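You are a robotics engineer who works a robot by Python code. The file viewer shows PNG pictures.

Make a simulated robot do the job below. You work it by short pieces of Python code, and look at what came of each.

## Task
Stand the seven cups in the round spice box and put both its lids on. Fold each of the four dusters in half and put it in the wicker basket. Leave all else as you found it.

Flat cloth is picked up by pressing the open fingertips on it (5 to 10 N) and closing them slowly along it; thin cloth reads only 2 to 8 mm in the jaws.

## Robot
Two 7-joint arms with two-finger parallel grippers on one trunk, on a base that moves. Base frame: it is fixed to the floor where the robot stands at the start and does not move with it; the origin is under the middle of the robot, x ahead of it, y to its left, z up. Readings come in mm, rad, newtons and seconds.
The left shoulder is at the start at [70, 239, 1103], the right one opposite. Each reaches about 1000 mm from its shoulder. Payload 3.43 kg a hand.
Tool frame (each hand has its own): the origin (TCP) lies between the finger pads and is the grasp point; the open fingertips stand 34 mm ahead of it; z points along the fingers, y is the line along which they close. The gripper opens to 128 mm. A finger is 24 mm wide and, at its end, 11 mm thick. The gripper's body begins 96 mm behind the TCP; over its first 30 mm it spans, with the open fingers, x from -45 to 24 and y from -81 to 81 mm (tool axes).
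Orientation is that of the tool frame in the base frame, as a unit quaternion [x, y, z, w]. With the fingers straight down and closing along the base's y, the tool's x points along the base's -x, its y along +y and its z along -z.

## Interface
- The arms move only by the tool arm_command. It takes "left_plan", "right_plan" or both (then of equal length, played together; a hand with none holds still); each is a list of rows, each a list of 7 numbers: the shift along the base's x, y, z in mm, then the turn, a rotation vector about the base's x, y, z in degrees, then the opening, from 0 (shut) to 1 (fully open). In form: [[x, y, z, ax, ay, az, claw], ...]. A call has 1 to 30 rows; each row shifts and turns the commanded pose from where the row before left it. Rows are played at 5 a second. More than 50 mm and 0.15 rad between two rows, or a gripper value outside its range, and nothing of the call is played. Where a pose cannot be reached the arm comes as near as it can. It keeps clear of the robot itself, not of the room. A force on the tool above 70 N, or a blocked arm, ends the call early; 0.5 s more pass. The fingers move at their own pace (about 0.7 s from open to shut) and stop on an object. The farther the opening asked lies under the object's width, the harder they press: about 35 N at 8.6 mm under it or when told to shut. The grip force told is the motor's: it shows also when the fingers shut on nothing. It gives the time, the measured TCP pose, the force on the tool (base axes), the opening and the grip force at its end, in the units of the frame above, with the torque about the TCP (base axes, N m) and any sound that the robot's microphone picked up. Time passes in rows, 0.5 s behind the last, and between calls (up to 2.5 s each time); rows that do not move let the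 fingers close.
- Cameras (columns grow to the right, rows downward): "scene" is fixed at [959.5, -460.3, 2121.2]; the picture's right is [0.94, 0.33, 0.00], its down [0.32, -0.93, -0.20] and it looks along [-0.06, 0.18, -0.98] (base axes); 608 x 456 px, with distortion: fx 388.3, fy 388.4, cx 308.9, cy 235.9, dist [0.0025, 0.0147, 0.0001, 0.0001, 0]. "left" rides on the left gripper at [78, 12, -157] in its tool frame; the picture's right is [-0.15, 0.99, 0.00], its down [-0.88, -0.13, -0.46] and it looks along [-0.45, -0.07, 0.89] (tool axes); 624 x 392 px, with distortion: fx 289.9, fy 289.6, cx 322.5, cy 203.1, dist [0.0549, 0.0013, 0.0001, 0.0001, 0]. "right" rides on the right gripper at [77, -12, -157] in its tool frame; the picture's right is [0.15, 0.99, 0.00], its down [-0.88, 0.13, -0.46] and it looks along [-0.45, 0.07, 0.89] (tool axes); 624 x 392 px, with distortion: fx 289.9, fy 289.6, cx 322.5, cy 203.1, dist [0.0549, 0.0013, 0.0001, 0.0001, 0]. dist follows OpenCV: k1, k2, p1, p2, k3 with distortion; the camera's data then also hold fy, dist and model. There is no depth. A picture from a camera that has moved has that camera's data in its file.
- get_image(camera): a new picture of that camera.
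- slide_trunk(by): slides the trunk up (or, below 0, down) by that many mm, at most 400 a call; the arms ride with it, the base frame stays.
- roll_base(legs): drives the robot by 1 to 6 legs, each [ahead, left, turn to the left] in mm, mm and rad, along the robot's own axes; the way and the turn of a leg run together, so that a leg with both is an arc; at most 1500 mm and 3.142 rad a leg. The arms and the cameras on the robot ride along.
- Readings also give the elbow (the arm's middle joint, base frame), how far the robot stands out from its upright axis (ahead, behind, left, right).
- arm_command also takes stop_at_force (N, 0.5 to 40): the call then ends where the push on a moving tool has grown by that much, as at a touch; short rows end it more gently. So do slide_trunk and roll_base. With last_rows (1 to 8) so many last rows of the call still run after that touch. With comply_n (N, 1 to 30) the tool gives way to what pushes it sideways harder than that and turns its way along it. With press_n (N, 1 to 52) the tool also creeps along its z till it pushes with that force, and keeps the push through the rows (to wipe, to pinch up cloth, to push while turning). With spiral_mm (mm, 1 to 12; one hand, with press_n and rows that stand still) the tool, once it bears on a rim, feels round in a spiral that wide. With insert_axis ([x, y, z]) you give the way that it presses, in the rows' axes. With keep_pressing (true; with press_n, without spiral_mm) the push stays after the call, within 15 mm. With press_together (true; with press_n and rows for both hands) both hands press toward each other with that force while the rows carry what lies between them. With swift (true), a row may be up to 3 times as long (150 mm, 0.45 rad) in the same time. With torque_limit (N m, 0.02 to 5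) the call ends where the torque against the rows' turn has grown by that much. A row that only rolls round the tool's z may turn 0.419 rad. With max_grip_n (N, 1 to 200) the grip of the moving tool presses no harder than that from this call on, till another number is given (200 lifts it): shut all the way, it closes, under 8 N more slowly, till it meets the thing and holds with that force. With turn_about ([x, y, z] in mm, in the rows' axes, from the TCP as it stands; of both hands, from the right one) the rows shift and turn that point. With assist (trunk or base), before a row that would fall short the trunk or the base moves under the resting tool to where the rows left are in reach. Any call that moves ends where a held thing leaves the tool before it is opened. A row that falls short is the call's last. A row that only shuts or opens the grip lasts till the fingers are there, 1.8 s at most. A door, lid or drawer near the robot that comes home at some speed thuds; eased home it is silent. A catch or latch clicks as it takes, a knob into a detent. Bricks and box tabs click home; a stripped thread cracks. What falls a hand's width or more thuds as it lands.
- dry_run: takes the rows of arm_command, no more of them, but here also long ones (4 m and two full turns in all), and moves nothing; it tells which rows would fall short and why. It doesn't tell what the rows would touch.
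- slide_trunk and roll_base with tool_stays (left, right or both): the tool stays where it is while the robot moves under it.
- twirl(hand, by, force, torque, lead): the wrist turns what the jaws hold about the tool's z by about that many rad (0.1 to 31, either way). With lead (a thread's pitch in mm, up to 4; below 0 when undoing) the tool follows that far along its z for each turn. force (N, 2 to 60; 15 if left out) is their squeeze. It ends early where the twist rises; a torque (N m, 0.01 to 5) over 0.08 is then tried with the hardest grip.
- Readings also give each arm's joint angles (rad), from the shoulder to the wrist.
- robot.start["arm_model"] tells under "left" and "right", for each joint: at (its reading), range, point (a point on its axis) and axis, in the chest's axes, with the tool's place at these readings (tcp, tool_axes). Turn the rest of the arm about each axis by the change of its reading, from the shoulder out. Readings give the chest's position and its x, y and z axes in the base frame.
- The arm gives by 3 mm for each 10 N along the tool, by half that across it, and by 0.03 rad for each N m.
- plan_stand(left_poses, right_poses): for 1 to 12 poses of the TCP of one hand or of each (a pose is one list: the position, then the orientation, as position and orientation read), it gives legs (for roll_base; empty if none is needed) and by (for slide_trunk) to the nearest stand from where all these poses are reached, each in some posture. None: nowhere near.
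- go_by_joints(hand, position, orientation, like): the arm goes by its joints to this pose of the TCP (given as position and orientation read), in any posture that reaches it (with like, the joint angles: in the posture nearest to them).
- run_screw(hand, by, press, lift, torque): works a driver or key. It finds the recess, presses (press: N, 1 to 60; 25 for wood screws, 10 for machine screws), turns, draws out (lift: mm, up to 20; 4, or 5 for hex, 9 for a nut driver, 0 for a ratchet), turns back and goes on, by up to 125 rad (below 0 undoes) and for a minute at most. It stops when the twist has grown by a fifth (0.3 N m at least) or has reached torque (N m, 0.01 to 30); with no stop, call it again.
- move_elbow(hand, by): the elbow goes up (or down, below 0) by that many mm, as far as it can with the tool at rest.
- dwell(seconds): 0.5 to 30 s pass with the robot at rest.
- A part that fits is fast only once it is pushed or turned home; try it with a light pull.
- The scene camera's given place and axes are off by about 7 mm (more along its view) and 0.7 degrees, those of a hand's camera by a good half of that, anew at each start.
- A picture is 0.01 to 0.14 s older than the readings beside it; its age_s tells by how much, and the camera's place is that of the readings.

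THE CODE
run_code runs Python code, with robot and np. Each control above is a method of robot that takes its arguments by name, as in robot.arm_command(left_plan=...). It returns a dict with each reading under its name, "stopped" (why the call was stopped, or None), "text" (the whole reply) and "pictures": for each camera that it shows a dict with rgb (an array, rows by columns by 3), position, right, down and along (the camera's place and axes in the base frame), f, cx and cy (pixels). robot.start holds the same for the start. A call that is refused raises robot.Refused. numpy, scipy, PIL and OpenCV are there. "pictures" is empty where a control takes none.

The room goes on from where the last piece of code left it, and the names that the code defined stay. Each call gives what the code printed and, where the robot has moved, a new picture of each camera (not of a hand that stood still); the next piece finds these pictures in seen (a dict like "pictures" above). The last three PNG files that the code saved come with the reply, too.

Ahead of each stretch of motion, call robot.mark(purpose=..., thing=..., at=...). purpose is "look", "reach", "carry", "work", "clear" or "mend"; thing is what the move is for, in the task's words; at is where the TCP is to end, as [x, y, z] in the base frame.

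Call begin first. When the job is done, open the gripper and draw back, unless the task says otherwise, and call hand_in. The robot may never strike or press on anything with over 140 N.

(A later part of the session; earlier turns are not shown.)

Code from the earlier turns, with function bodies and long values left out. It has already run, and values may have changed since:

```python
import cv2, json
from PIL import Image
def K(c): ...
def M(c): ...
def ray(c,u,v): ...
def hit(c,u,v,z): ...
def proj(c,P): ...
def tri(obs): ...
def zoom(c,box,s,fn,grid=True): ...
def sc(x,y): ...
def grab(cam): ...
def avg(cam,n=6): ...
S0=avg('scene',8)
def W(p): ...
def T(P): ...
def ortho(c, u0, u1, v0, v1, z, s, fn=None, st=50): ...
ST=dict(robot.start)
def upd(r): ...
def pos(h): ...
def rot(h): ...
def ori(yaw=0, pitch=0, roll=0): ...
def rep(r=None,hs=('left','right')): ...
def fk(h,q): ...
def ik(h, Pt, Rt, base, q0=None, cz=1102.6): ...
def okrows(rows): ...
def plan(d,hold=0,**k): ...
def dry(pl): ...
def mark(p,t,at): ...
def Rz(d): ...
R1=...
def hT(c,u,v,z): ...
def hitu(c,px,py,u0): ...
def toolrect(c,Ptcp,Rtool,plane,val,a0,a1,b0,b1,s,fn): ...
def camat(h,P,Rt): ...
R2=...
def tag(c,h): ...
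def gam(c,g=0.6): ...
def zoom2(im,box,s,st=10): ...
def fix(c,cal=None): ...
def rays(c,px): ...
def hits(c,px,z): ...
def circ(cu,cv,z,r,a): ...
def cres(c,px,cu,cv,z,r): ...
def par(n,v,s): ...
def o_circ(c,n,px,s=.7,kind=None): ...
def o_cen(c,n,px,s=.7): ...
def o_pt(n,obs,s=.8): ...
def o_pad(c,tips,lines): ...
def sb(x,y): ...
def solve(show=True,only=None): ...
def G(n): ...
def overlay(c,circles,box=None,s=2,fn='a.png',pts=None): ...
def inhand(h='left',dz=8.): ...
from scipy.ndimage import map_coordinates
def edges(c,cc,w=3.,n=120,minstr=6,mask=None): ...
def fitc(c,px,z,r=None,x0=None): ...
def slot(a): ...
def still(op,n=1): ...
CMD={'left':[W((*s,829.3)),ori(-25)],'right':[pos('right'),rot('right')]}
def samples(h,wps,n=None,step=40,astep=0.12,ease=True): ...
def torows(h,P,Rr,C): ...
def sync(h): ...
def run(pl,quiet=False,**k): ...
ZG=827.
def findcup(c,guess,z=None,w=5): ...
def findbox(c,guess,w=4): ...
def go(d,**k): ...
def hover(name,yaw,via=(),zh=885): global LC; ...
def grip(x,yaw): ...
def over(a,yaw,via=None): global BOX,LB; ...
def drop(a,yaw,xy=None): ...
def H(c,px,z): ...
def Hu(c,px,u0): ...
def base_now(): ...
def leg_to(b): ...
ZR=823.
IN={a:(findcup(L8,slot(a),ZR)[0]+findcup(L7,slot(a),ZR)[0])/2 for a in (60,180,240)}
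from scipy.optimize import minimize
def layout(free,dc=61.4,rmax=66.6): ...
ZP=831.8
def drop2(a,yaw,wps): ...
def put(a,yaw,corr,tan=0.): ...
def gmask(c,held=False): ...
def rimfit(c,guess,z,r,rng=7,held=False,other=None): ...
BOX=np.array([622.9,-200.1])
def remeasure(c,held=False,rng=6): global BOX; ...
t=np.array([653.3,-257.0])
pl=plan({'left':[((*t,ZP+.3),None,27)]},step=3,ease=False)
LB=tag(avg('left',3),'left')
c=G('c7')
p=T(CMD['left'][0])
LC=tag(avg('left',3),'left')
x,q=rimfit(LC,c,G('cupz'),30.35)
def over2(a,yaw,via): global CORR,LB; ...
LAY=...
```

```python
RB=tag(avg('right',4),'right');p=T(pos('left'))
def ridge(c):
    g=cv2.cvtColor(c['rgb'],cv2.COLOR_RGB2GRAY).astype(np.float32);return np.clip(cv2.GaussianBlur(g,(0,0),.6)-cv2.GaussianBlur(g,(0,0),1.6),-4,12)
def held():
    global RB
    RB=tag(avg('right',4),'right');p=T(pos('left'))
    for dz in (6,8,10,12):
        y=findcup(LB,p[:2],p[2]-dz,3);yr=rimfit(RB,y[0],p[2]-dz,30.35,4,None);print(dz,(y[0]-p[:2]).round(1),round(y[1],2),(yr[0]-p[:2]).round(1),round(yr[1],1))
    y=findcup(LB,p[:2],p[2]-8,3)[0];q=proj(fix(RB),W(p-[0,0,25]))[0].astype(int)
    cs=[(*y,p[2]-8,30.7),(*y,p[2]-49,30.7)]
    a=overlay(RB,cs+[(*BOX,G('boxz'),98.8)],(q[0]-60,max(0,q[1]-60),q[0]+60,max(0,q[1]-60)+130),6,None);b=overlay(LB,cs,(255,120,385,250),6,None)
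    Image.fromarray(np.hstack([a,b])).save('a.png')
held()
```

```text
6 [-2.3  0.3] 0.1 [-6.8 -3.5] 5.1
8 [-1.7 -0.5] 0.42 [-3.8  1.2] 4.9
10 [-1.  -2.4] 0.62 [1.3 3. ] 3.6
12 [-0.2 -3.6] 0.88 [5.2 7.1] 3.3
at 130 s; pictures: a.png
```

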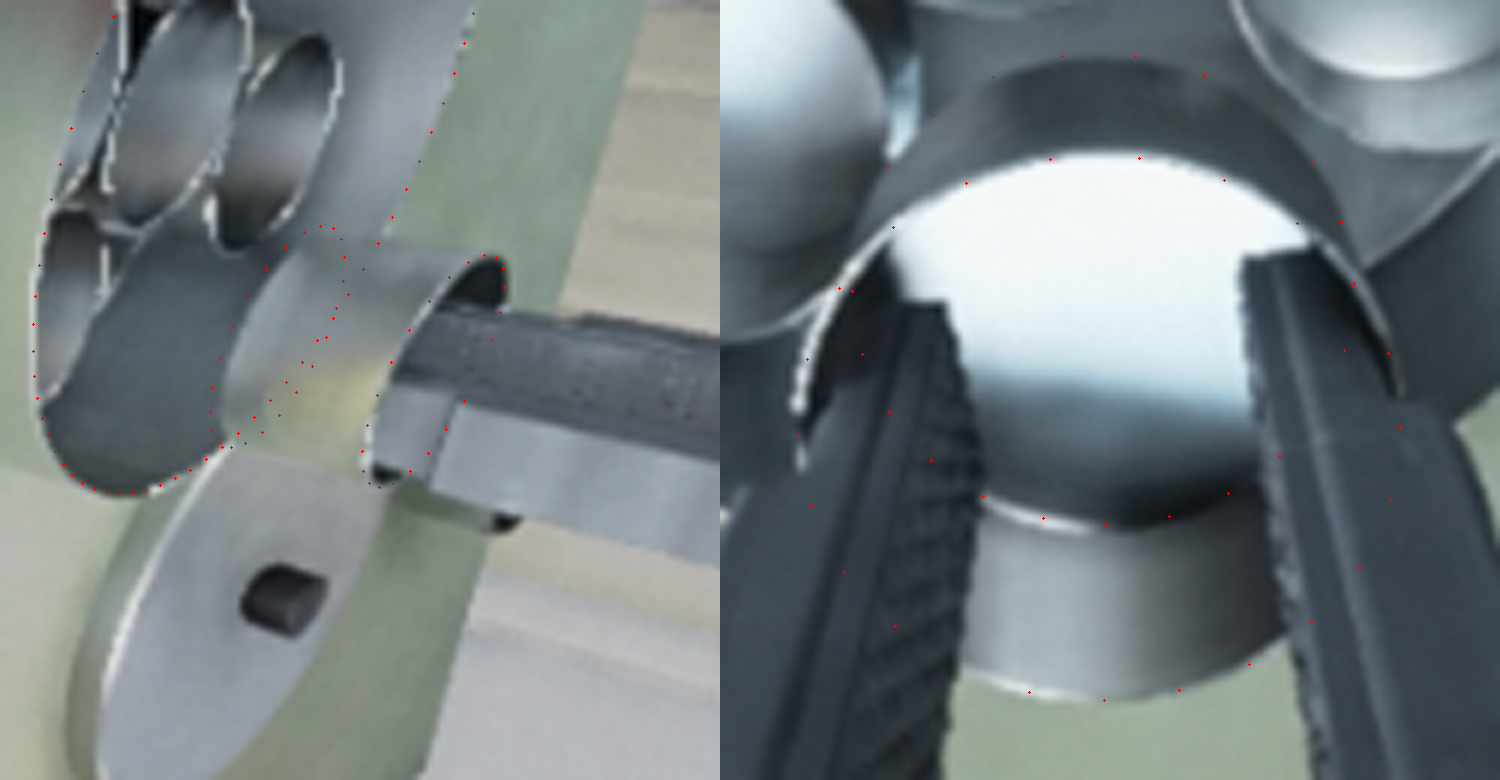

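```python
LAY=layout([0,120],dc=61.2,rmax=66.6)
def put(a,yaw,corr):
    t=LAY[a];e=(t-BOX)/np.linalg.norm(t-BOX);t=t-np.array(corr)
    wps=[(*(t-3.5*e),895),(*t,883),(*t,ZP)]
    r=run(plan({'left':[(p,ori(yaw),40) for p in wps]},step=12),stop_at_force=5)
    if r['stopped'] and ST['left_position'][2]>ZP+2.5: return False
    IN[a]=LAY[a].copy();mark('clear','cup',wps[-1]);run({'left_plan':still(12)},quiet=True);return True
print(put(0,-8,(-1.6,0)))
LB=tag(avg('left',3),'left');remeasure(LB)
```

```text
layout {0: array([64. , -2.7]), 120: array([-31.2,  56.4])} gaps [2.2 2.2 2.5 2.5 2.5 3.8]
left T [ 688.7 -202.2  831.6] rv [ 0.1 -0.  -8. ] open 31.7 grip 0.0 F [-0.2 -0.2  0.2] elb [ 839.  102. 1095.]
  | left joints allow a turn about the tool's z of: [4.887, -1.047]
True
box [ 622.8 -199.4] 0.31 87
60 [33.6 53.8] 8.9 | 180 [-63.1  -1. ] 1.6 | 240 [-29.9 -58.1] 6.6 | None [-1.4  0.4] 9.4 | 300 [ 31.9 -57.5] 10.2 | 0 [64.8 -2.9] 3.9 |
at 137 s; pictures: scene, left, b.png
```

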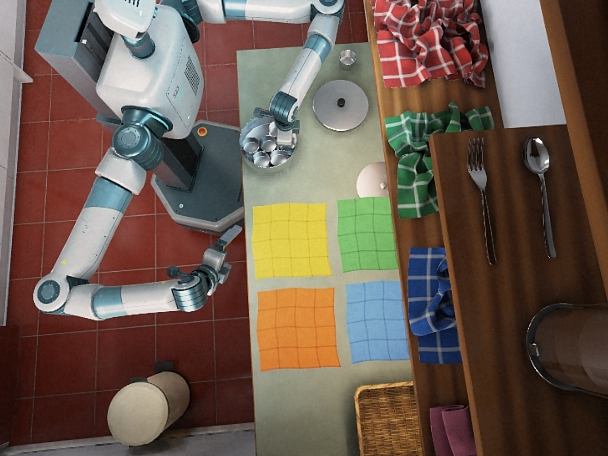

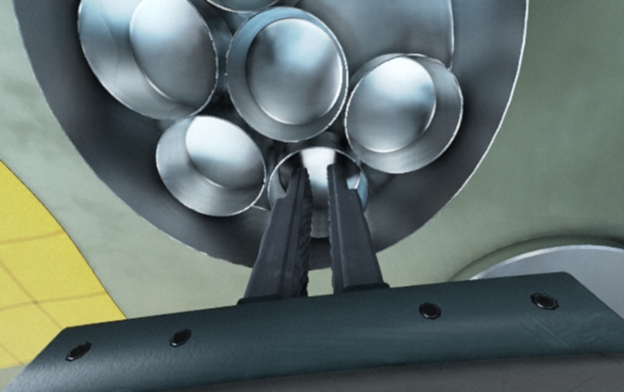

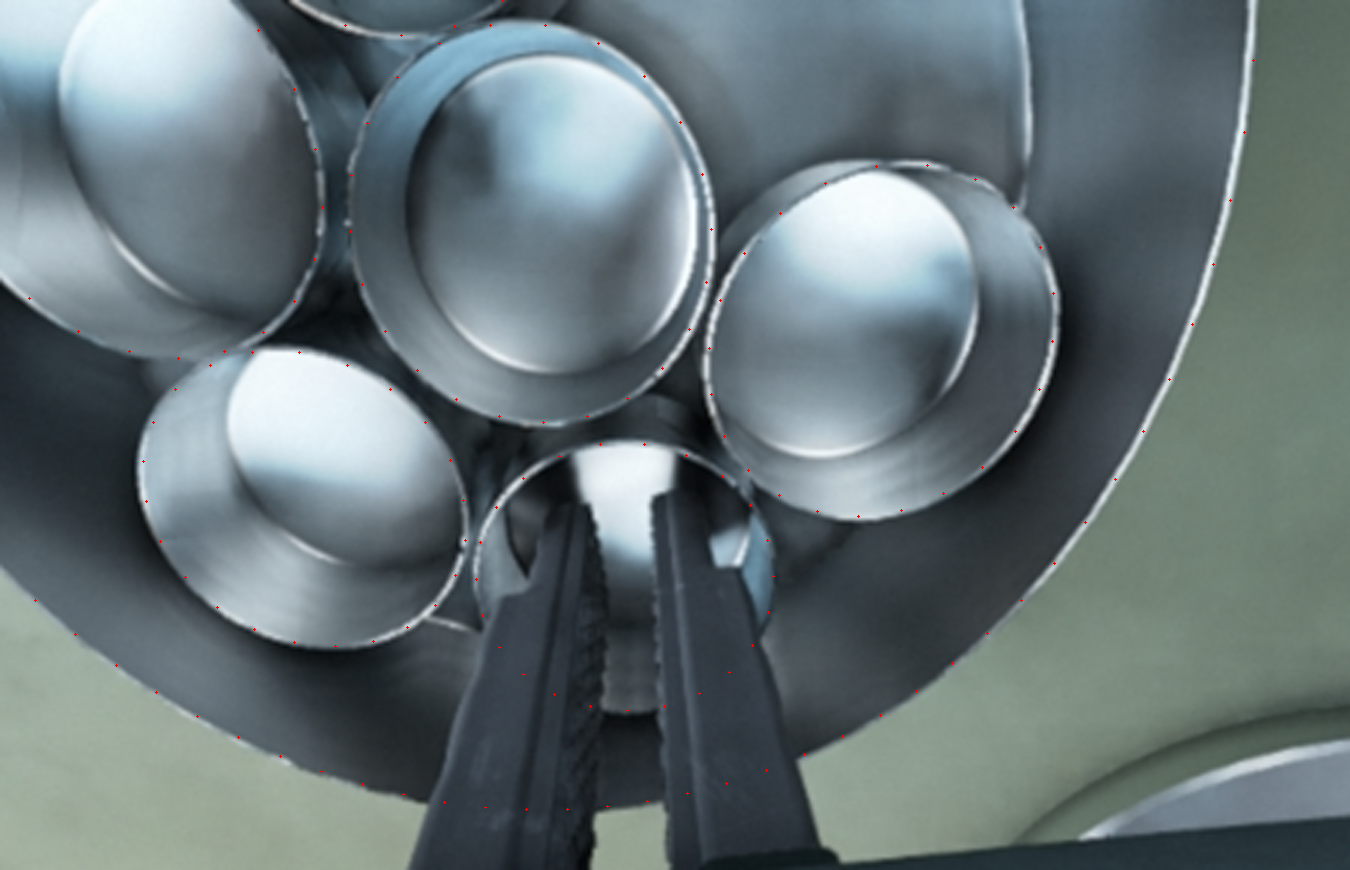

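```python
c=G('c4');p=T(CMD['left'][0]);mark('reach','cup',(*c,ZG))
go({'left':[((*p[:2],880),None,12),((p[0]+28,p[1]+35,903),None,12),((810,-45,895),None,12),((*c,882),ori(-20),12)]},step=42,quiet=True)
LC=tag(avg('left',3),'left');x,q=rimfit(LC,c,G('cupz'),30.35);print(c,x,q);LLID=LC
overlay(LC,[(*x,G('cupz'),30.35)],(220,60,420,260),3,'c.png')
if np.linalg.norm(x-c)<6 and q>2:
    LAY=layout([120],dc=61.2,rmax=66.6);grip(x,-20)
    over2(120,-38,[((922,115,862),None,40),((850,58,885),None,40),((730,-38,911),None,40)]);held()
```

```text
[936.76791682 126.77652243] [937.63295951 127.18087843] 6.417692184448242
layout {120: array([-31.4,  56.3])} gaps [ 2.2  2.2  3.8  4.1 51.7 53.1]
left T [937.9 127.8 826.6] rv [ -0.1   0.  -20.1] open 32.1 grip 0.0 F [-0.5  0.   0. ] elb [ 750.  411. 1093.]
  | left joints allow a turn about the tool's z of: [3.665, -2.269]
in hand [ 1.2 -0.7] 0.18 17 open 32.1 tcp err [-0.  -0.1]
box [ 624.4 -199.7] 0.27 100
60 [32.7 53. ] 4.1 | 180 [-64.4  -1. ] 4.7 | 240 [-31.2 -58.8] 5.0 | None [0.7 4.3] 0.0 | 300 [ 34.  -53.5] 0.0 | 0 [66.9  1. ] 0.0 | 
6 [ 0.8 -0.1] 0.22 [-0.8 -5.4] 6.8
8 [ 1.2 -0.7] 0.18 [1.6 0.1] 6.0
10 [ 1.8 -1.1] 0.17 [3.1 5. ] 4.9
12 [ 2.  -1.8] 0.23 [-0.6 -6.2] 0.9
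at 153 s; pictures: scene, left, c.png, b.png, a.png
```

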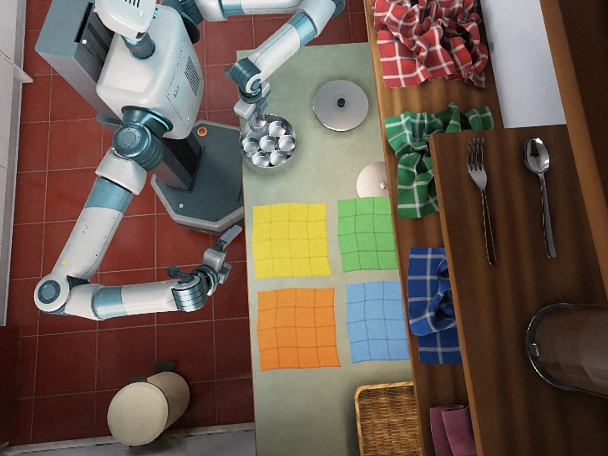

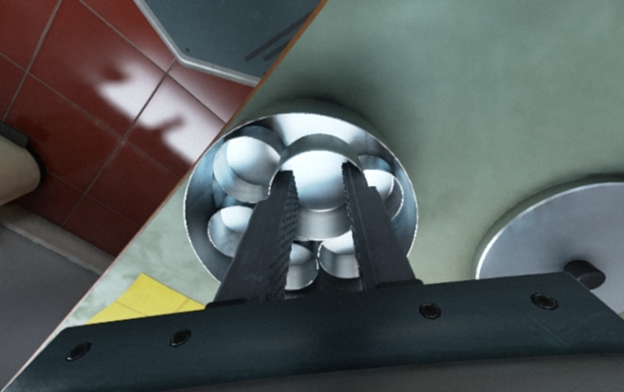

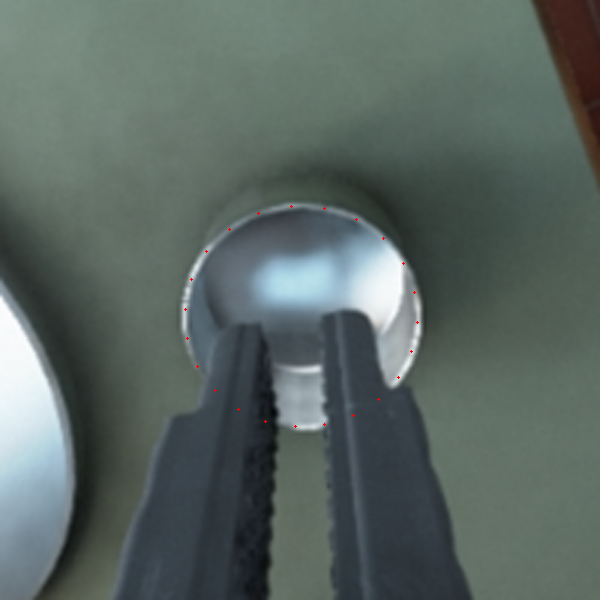

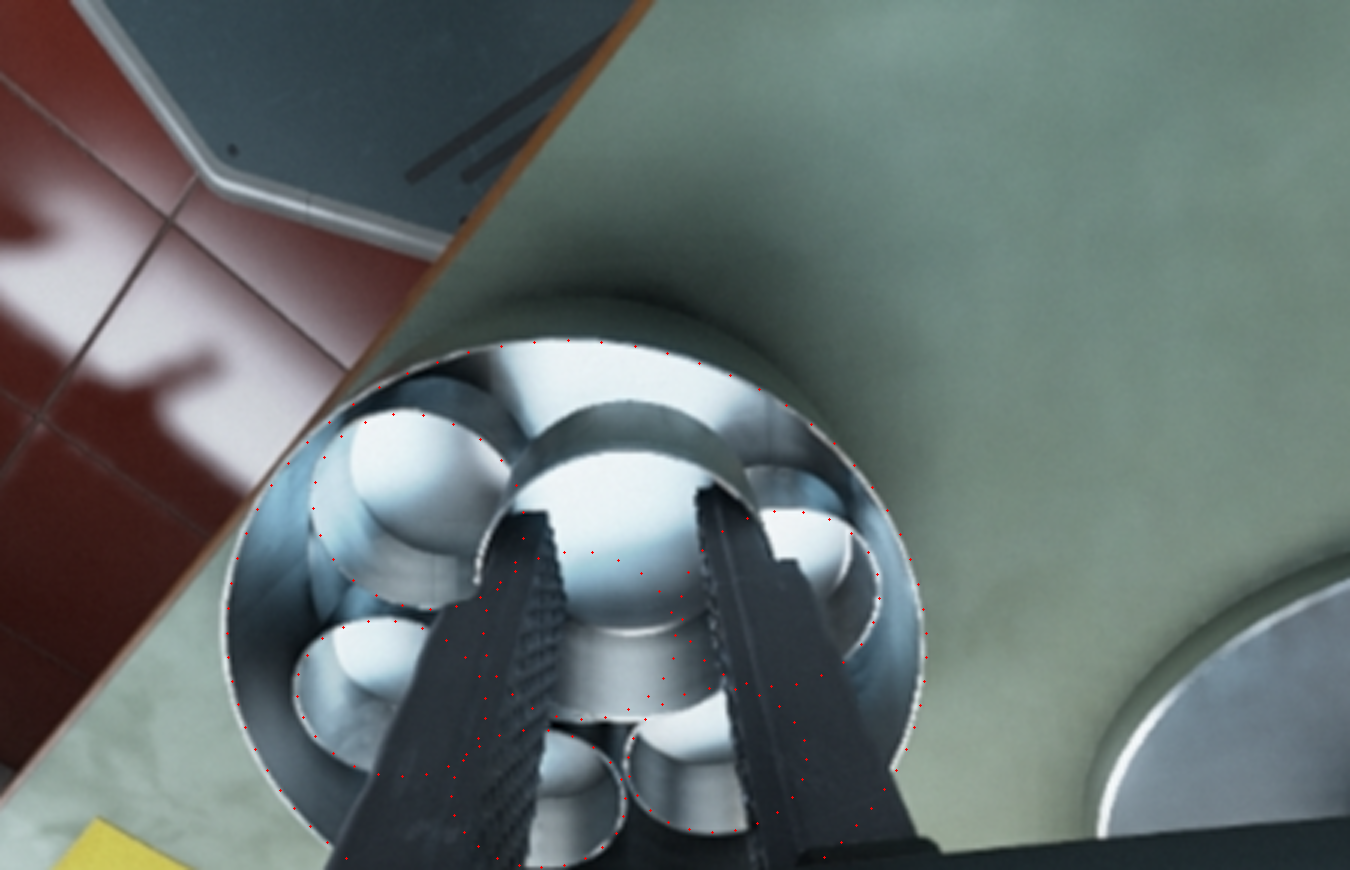

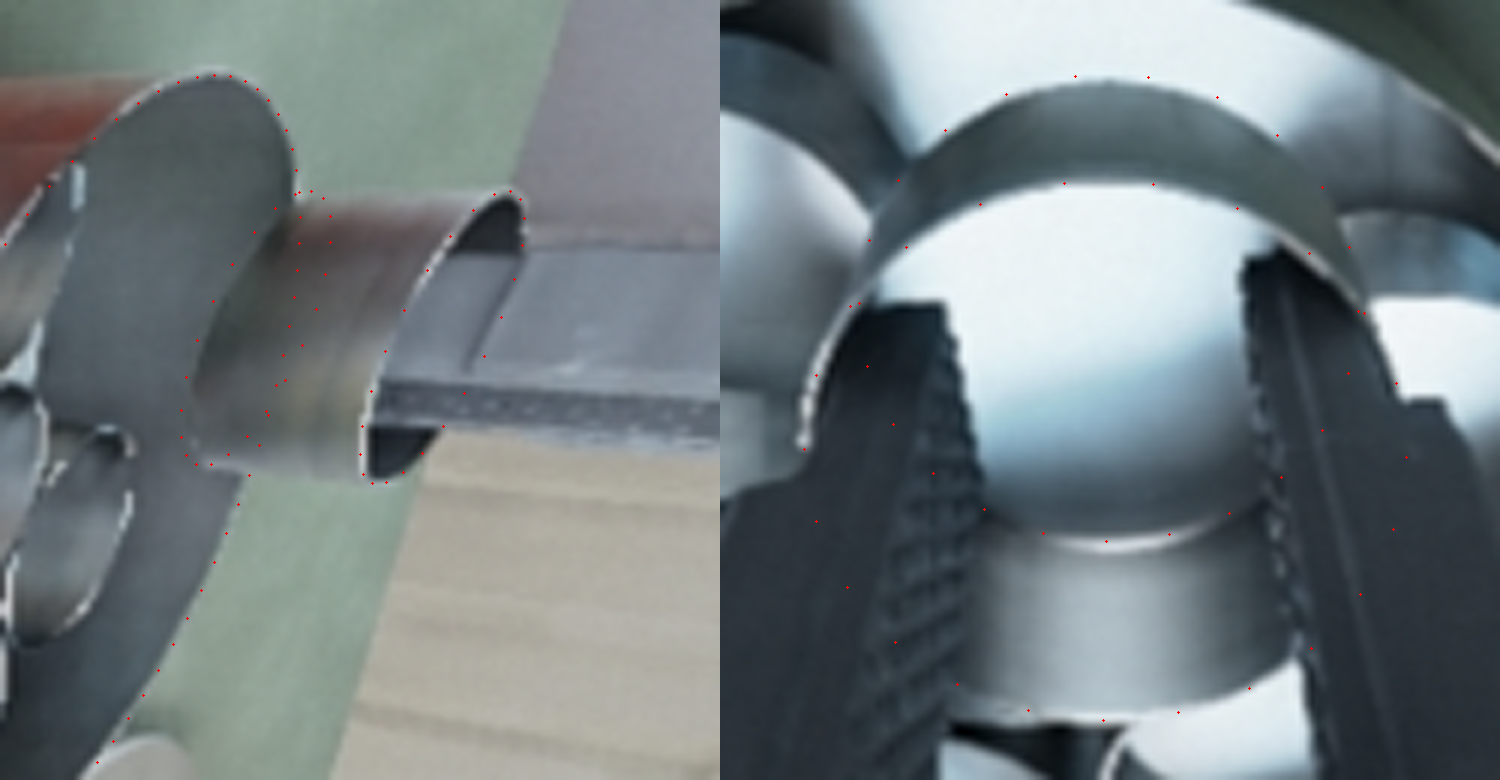

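```python
BOX=np.array([623.5,-199.6]);LAY=layout([120],dc=61.2,rmax=66.6)
print(put(120,-38,(1.2,-.7)))
LB=tag(avg('left',3),'left');remeasure(LB,False,3)
RB=tag(avg('right',4),'right');S4=tag(avg('scene',6),'scene')
print('inner knob',T(tri([(fix(S0),*sc(818,825)),(fix(R1),364.5,87),(fix(R2),398.5,271.5)])[0]))
Image.fromarray(np.hstack([zoom2(R1['rgb'],(335,55,415,105),8),zoom2(R2['rgb'],(365,235,445,285),8)])).save('a.png')
_=ortho(fix(S4),780,1080,-560,100,782,2,'c.png')
```

```text
layout {120: array([-31.1,  56.7])} gaps [ 2.   2.   3.7  5.  51.1 54.4]
left T [ 591.5 -142.3  831.1] rv [ -0.3  -0.1 -37.9] open 32.3 grip 0.1 F [-0.4  0.3 -0.4] elb [ 837.   90. 1096.]
  | left joints allow a turn about the tool's z of: [4.712, -1.222]
True
box [ 622.5 -199.3] 0.12 63
60 [33.8 54.2] 5.2 | 180 [-63.8  -0.1] 8.2 | 240 [-30.2 -58.3] 5.2 | None [-2.8  1.1] 0.3 | 300 [ 34.8 -55. ] 0.0 | 0 [67.7 -0.4] 0.0 | 120 [-30.9  57.1] 2.8 | 
inner knob [1019.3425743  -373.87617944  794.51629416]
at 160 s; pictures: scene, left, b.png, a.png, c.png
```

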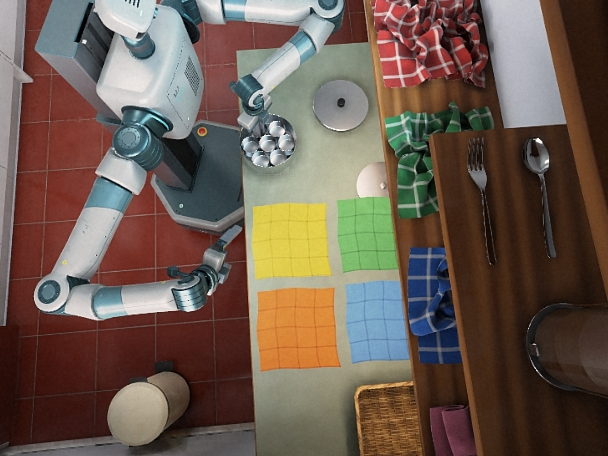

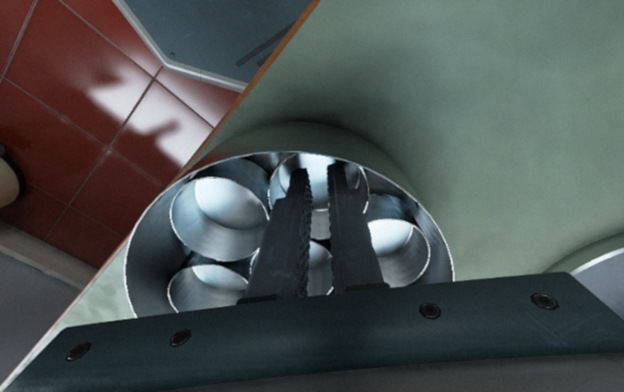

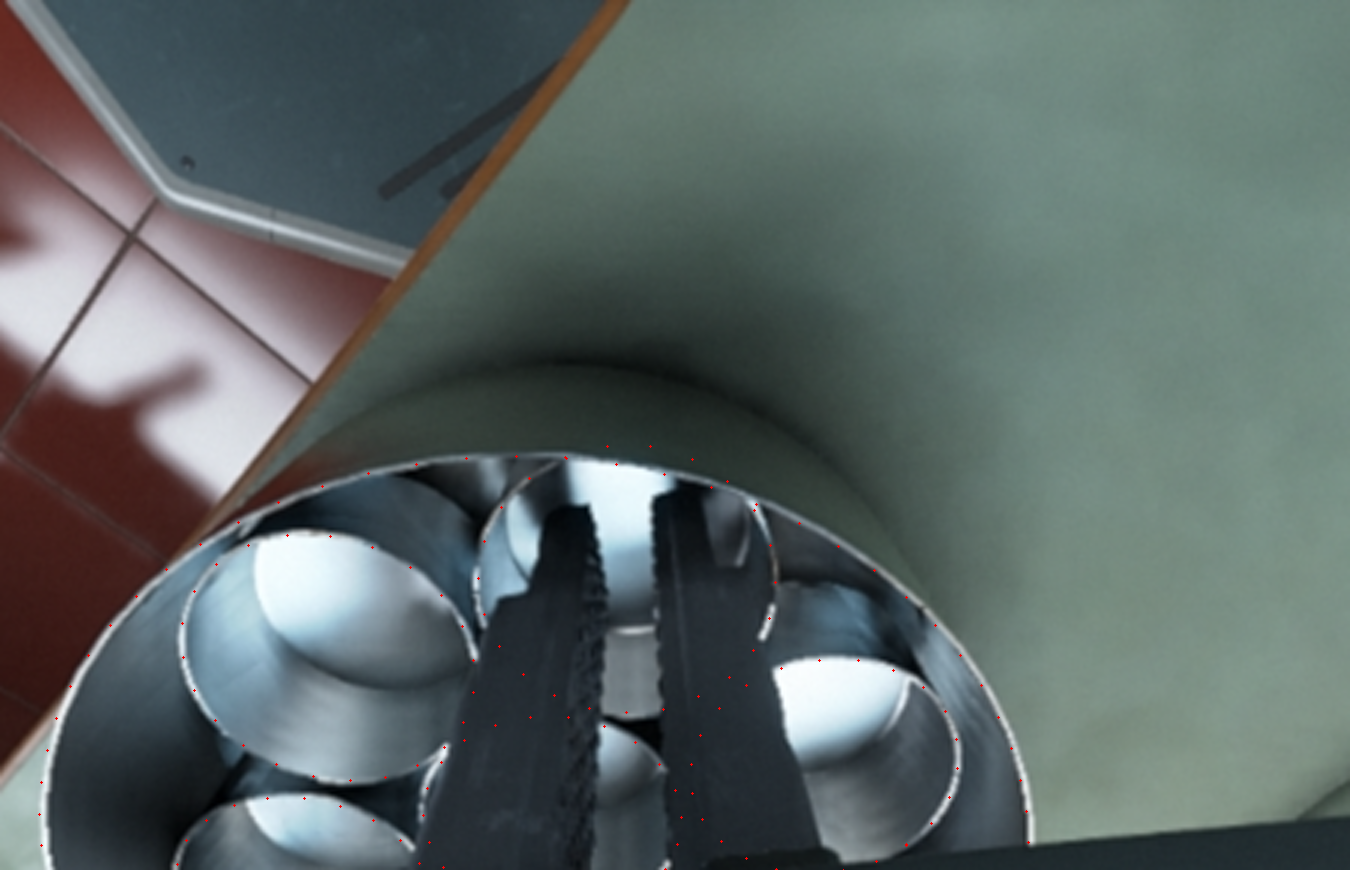

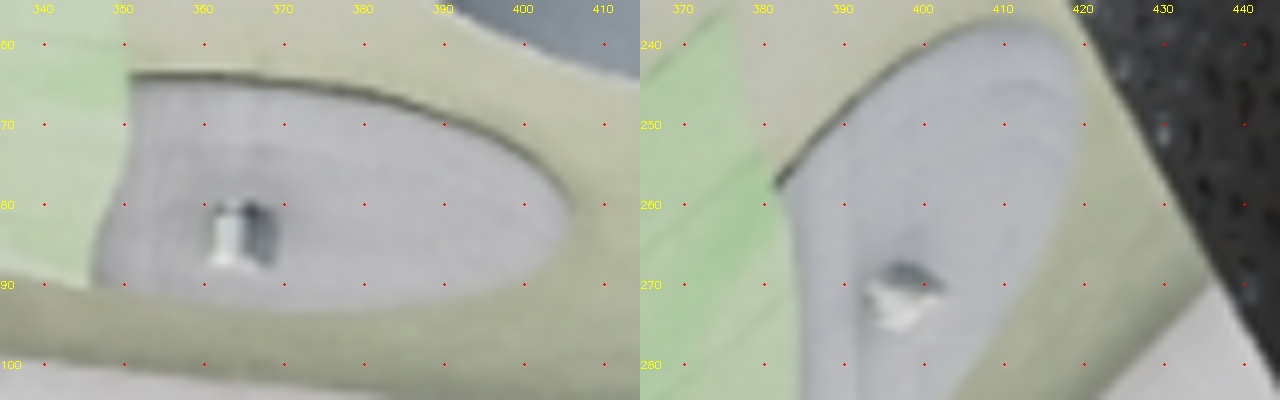

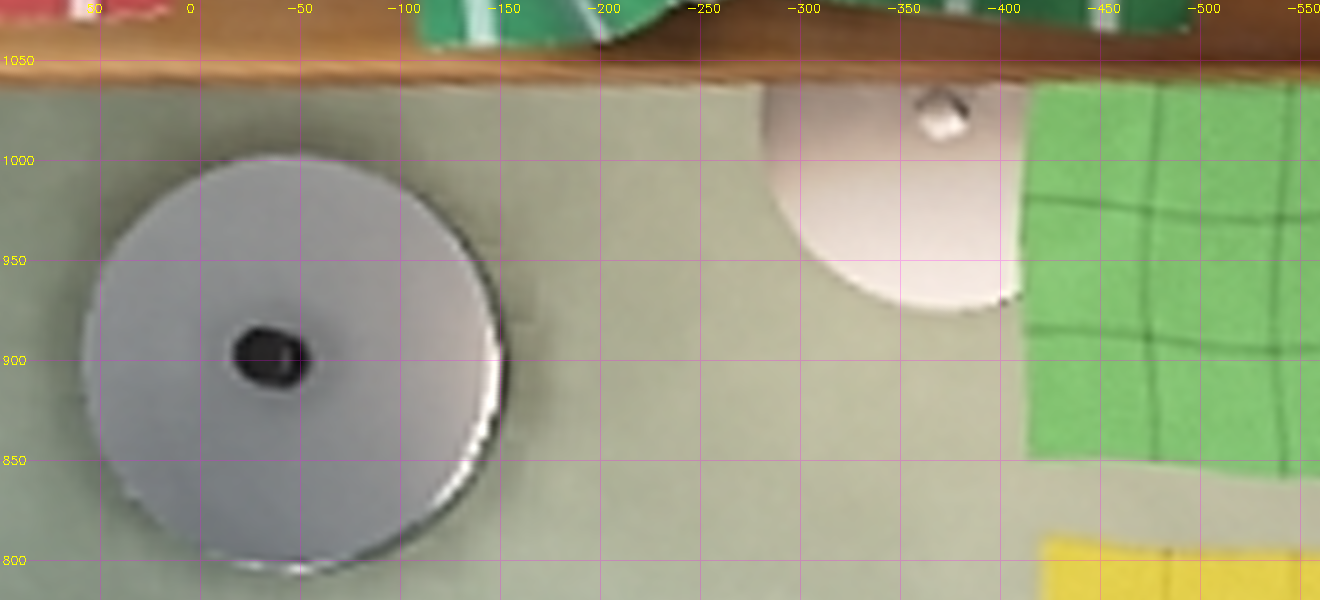

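```python
p=T(CMD['left'][0]);mark('reach','inner lid',(1019,-374,817))
pl=plan({'left':[((*p[:2],880),None,12),((p[0]+40,p[1]+15,905),None,12),((780,-80,898),ori(-25),40),((897,-49,880),ori(-15),56)],
 'right':[((700,-520,925),ori(-40,8,15),100),((860,-440,885),ori(-60,0,0),70),((1019,-374,868),ori(-70),50)]},step=40)
t=robot.dry_run(**pl)['text'];print(t,len(pl['left_plan']))
if 'short' not in t:
    r=run(pl);RL=tag(avg('right',4),'right');LL=tag(avg('left',4),'left')
    overlay(RL,[(1019,-374,781.5,95),(1019,-374,797,10)],(130,20,520,300),3,'a.png');_=overlay(LL,[(897,-49,797,102),(897,-49,817,12)],(130,20,520,300),3,'b.png')
```

```text
every row is in reach 17
left T [897.3 -48.7 878.9] rv [ -0.1   0.1 -14.9] open 55.9 grip 0.0 F [-0.6  0.1 -0.4] elb [ 820.  282. 1120.]
right T [1020.  -373.4  867.9] rv [ -0.   -0.1 -70. ] open 51.3 grip 0.1 F [-0.2 -0.1 -0.1] elb [ 685. -450. 1108.]
  | left joints allow a turn about the tool's z of: [4.189, -1.745]
  | right joints allow a turn about the tool's z of: [4.538, -1.396]
at 165 s; pictures: scene, right, left, a.png, b.png
```

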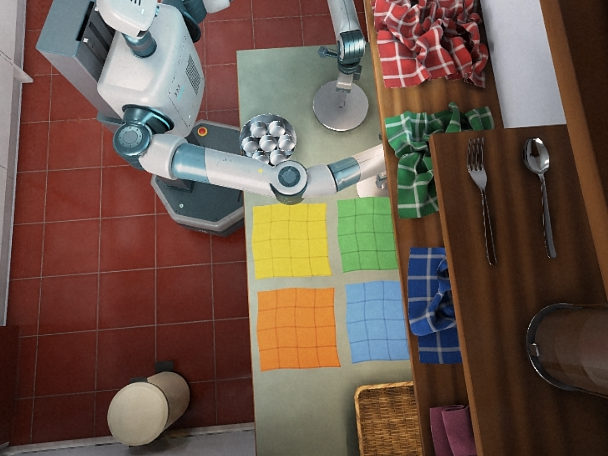

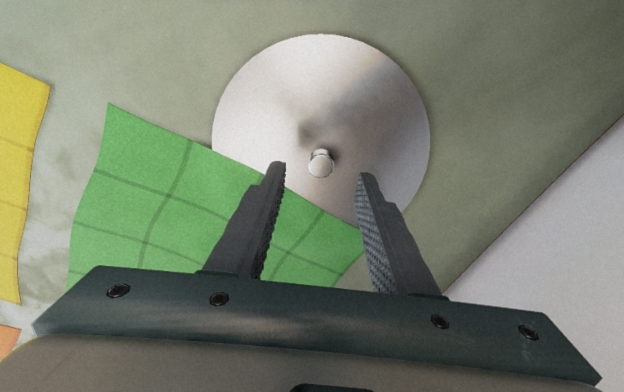

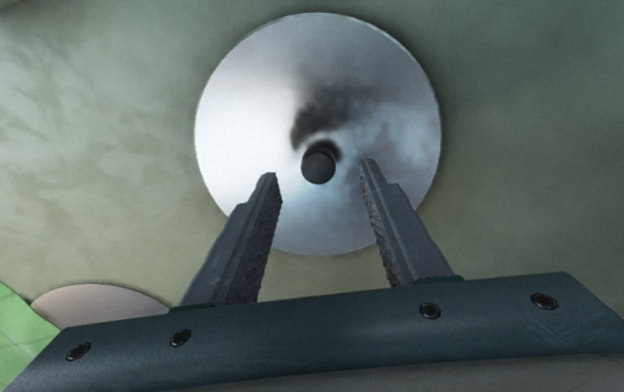

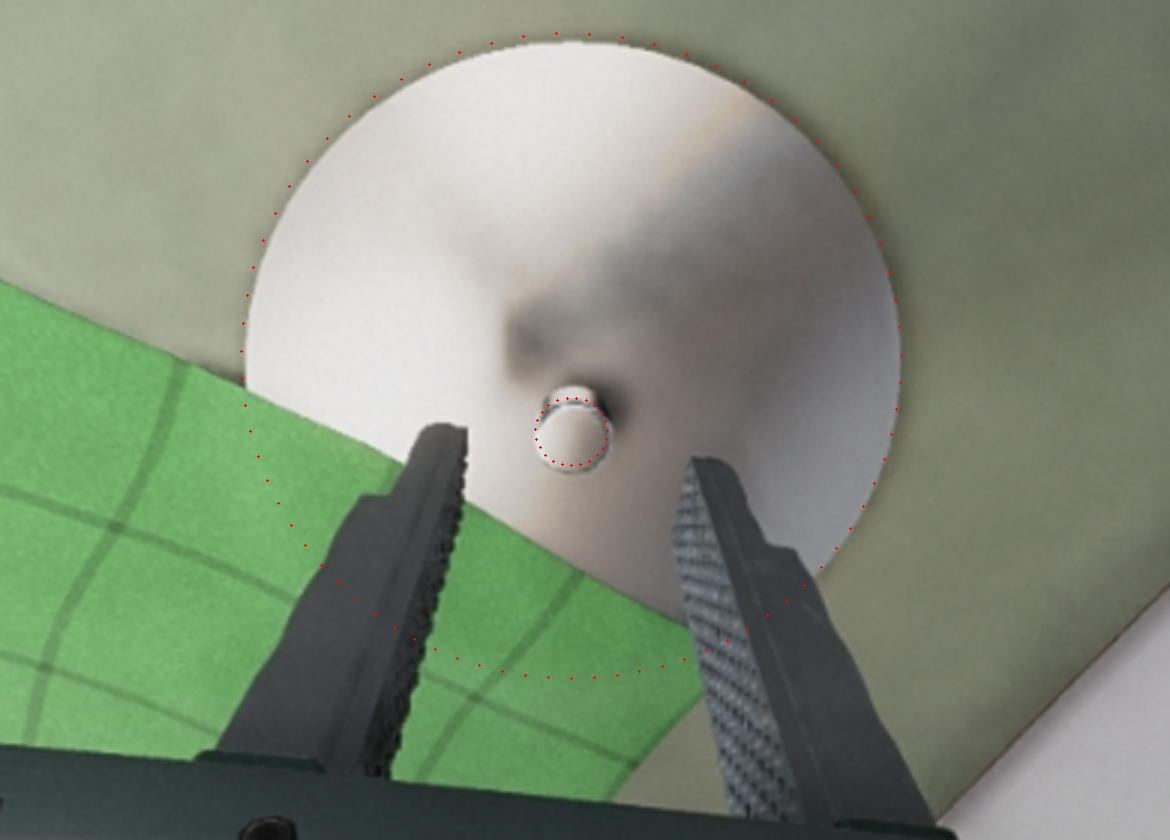

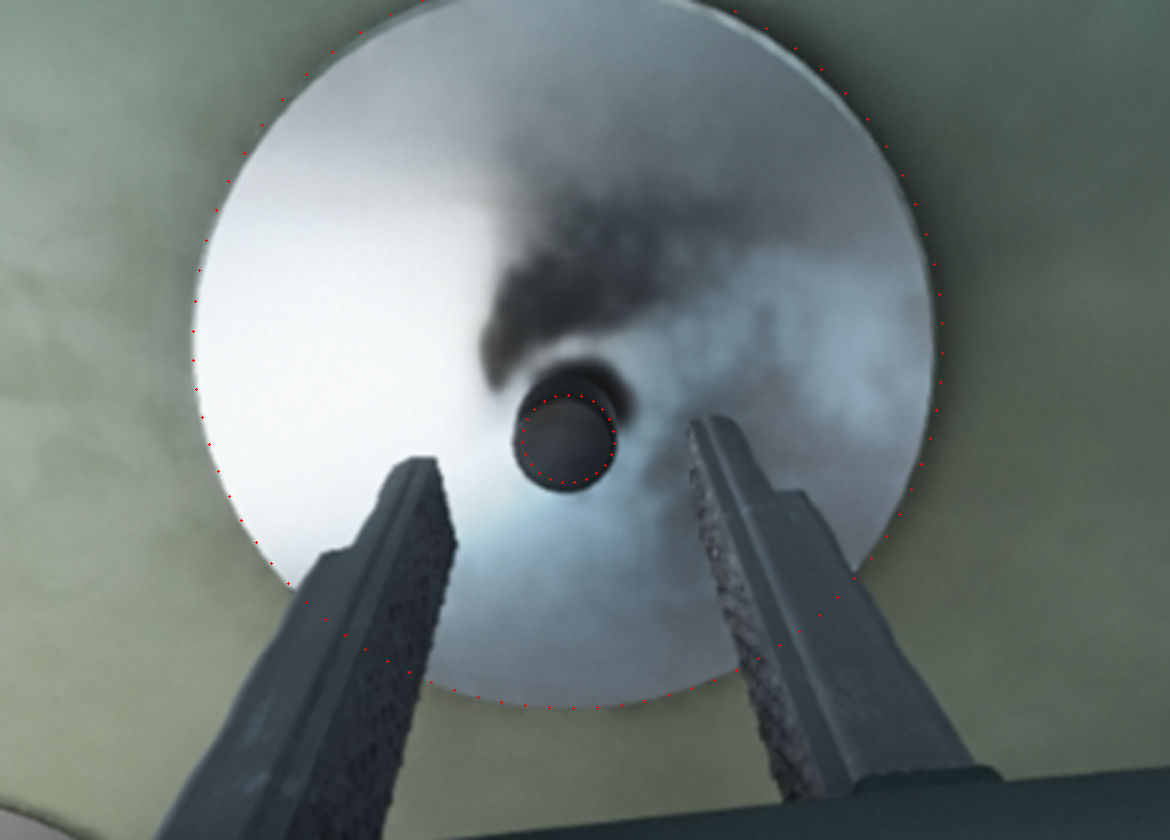

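```python
def gmaskR(c):
    m=np.ones(c['rgb'].shape[:2],np.uint8);cv2.fillPoly(m,[np.array([(0,315),(90,260),(545,305),(624,365),(624,392),(0,392)])],0);return m
e=edges(RL,(1019,-375,780.5,94),w=4,n=160);e=e[e[:,1]<np.where(e[:,0]<300,140,200)]
for z in (779.5,781,783): print(z,fitc(RL,e,z))
e2=edges(RL,(1019,-376,798,10.5),w=2.5,n=40)
for z in (796,798,800): print(z,fitc(RL,e2,z))
print('knob top',T(tri([(fix(RL),321,165.3),(fix(R1),364.8,87),(fix(S0),*sc(818,825))])[0]))
e3=edges(LL,(897,-49,797,101),w=4,n=160);e3=e3[(e3[:,1]<200)|(abs(e3[:,0]-322)<40)]
for z in (794,797,800): print(z,fitc(LL,e3,z))
print('oknob',T(tri([(fix(LL),318,167.7),(fix(R2),492.7,166.7),(fix(R1),543.5,90.5)])[0]),H(LL,(318,167.7),816))
x=fitc(RL,e,781)[0];IL=x[:2]
mark('reach','inner lid',(*IL,817.5))
pl=plan({'right':[((*IL,840),ori(-70),42),((*IL,817.5),None,40)]},step=16,hold=1)
r=run(pl)
if abs(ST['right_force'][2])<4: r=run({'right_plan':still(0)},max_grip_n=25)
RG=tag(avg('right',3),'right');zoom(RG,(180,60,480,280),3,'a.png')
```

```text
779.5 (array([1020.38859962, -375.51889478,   95.3184061 ]), np.float64(0.0816146356700358))
781 (array([1020.15435652, -375.06534279,   94.74323297]), np.float64(0.08106824866496254))
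783 (array([1019.84203283, -374.4606037 ,   93.97633268]), np.float64(0.08034064075090441))
796 (array([1020.34038998, -375.40970166,   10.63586944]), np.float64(0.3397478157256142))
798 (array([1020.00830034, -374.76412879,   10.54263722]), np.float64(0.33646406382433725))
800 (array([1019.67621514, -374.1185691 ,   10.4493995 ]), np.float64(0.3331870102710255))
knob top [1019.79951703 -374.25458837  797.10797783]
794 (array([897.88199231, -50.46107867, 102.48034208]), np.float64(0.3068715317023418))
797 (array([896.97889598, -50.03185265, 101.18470848]), np.float64(0.30627358901251256))
800 (array([896.07582577, -49.6025875 ,  99.88908248]), np.float64(0.30566314796418936))
oknob [897.43157695 -49.54722475 815.33068823] [[898.2 -50.4 816. ]]
right T [1020.5 -374.7  817.6] rv [ -0.4   0.1 -70. ] open 39.3 grip 0.0 F [-0.1 -0.4 -0.4] elb [ 686. -444. 1080.]
  | right joints allow a turn about the tool's z of: [4.538, -1.222]
right T [1021.2 -374.8  817.3] rv [ -0.1   0.3 -70. ] open 20.7 grip 23.2 F [-0.7 -0.7  0.4] elb [ 687. -443. 1080.]
  | right joints allow a turn about the tool's z of: [4.538, -1.222]
at 168 s; pictures: scene, right, a.png
```

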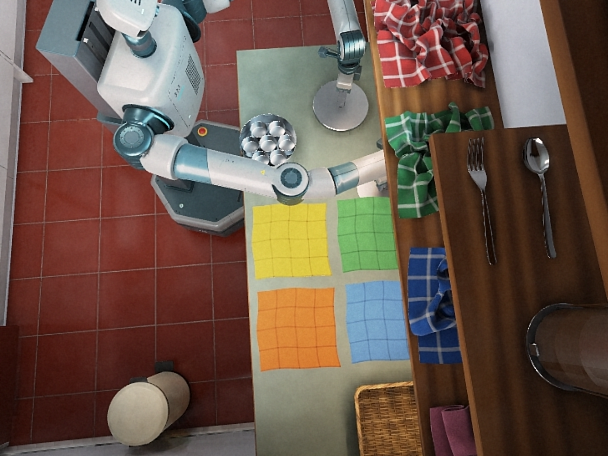

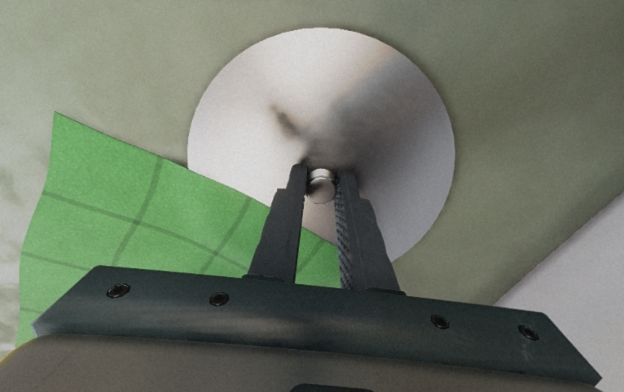

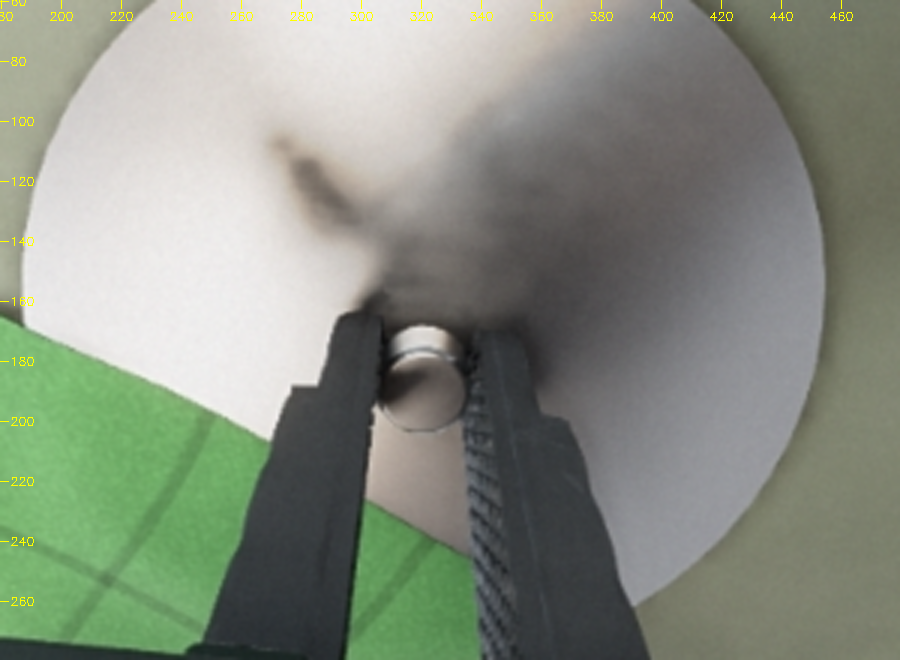

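```python
mark('carry','inner lid',(1005,-295,820))
r=go({'right':[((1015,-345,818.8),None,0),((1005,-295,820),None,0)]},step=14)
RG=tag(avg('right',3),'right');zoom(RG,(0,0,624,392),2,'a.png')
```

```text
right T [1005.1 -294.8  820.5] rv [ -0.    0.4 -70. ] open 20.7 grip 23.5 F [ 0.1 -0.4 -1.5] elb [ 691. -429. 1082.]
  | right joints allow a turn about the tool's z of: [4.363, -1.571]
at 170 s; pictures: scene, right, a.png
```

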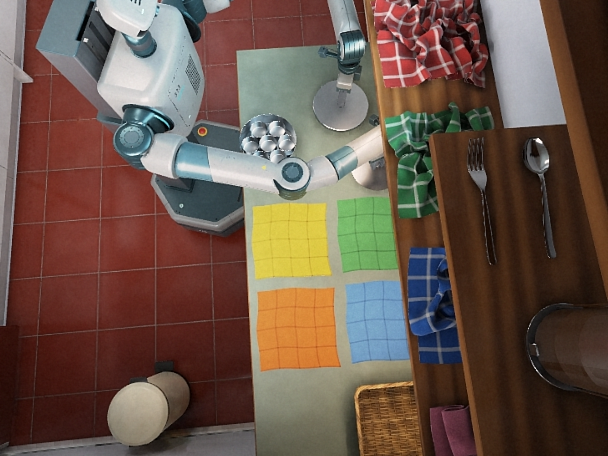

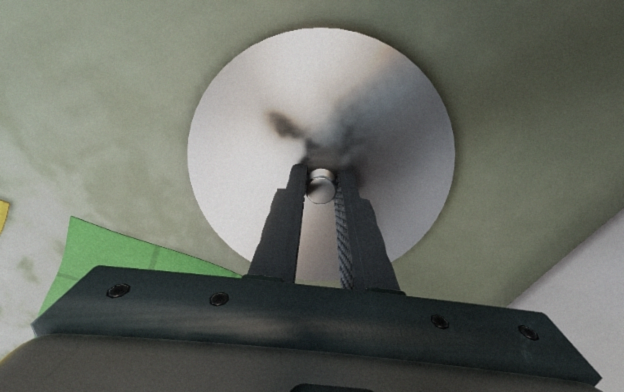

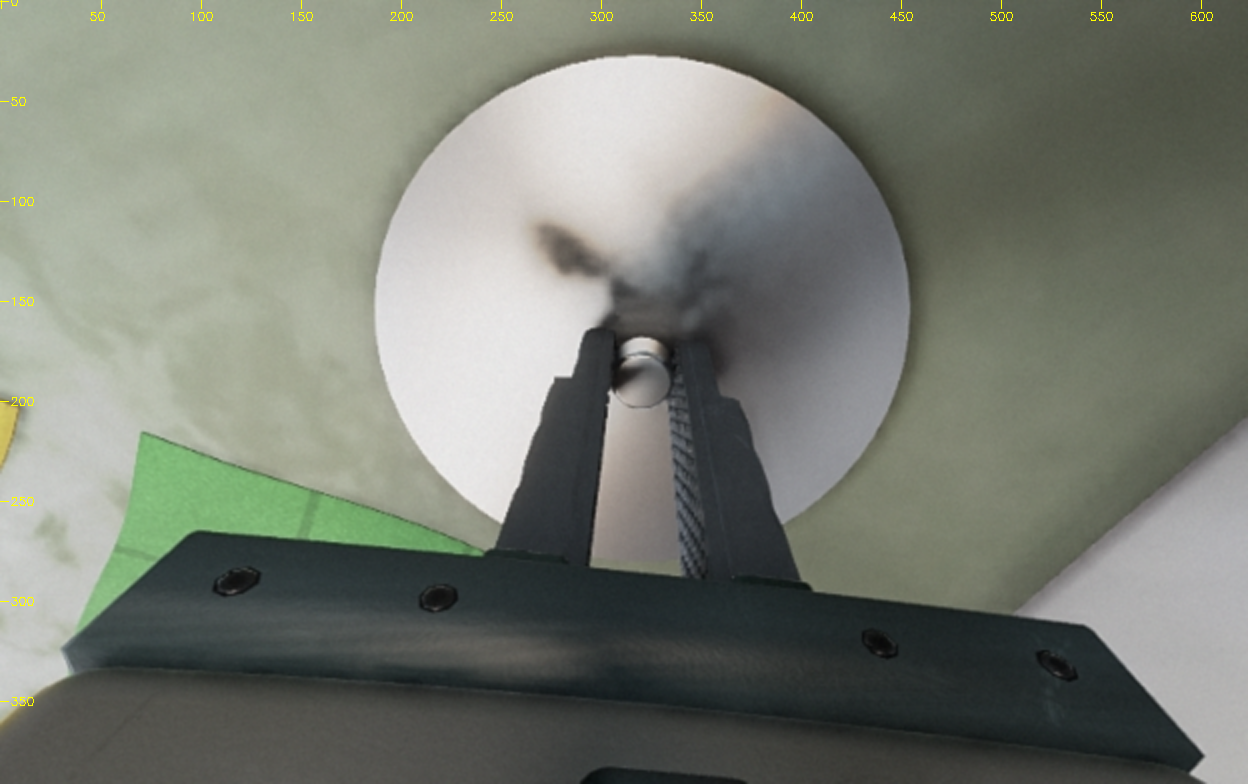

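```python
BOX=np.array([623.0,-199.5]);mark('carry','inner lid',(*BOX,862))
r=go({'right':[((935,-293,862),None,0),((820,-280,903),None,0),((*BOX,903),None,0)]},step=36)
RG=tag(avg('right',4),'right');p=T(pos('right'))
e=edges(RG,(p[0],p[1],p[2]-36.5,94.7),w=3,n=160);e=e[(e[:,1]<240)&((abs(e[:,0]-322)>80)|(e[:,1]<100))];x=fitc(RG,e,p[2]-36.5);print(x,x[0][:2]-p[:2])
overlay(RG,[(*x[0][:2],p[2]-36.5,x[0][2]),(*BOX,G('boxz'),98.8)],(160,0,490,290),4,'a.png')
S5=tag(avg('scene',4),'scene');_=overlay(S5,[(*x[0][:2],p[2]-36.5,x[0][2]),(*BOX,G('boxz'),98.8)],(220,95,320,195),8,'b.png')
```

```text
right T [ 622.7 -199.2  903.7] rv [ -0.1   0.3 -70. ] open 20.7 grip 23.4 F [ 0.4 -0.6 -1.2] elb [ 642. -536. 1148.]
  | right joints allow a turn about the tool's z of: [3.142, -2.793]
(array([ 622.74939781, -200.33776477,   95.08031029]), np.float64(0.08266895962008647)) [ 0.00175933 -1.1246157 ]
at 173 s; pictures: scene, right, a.png, b.png
```

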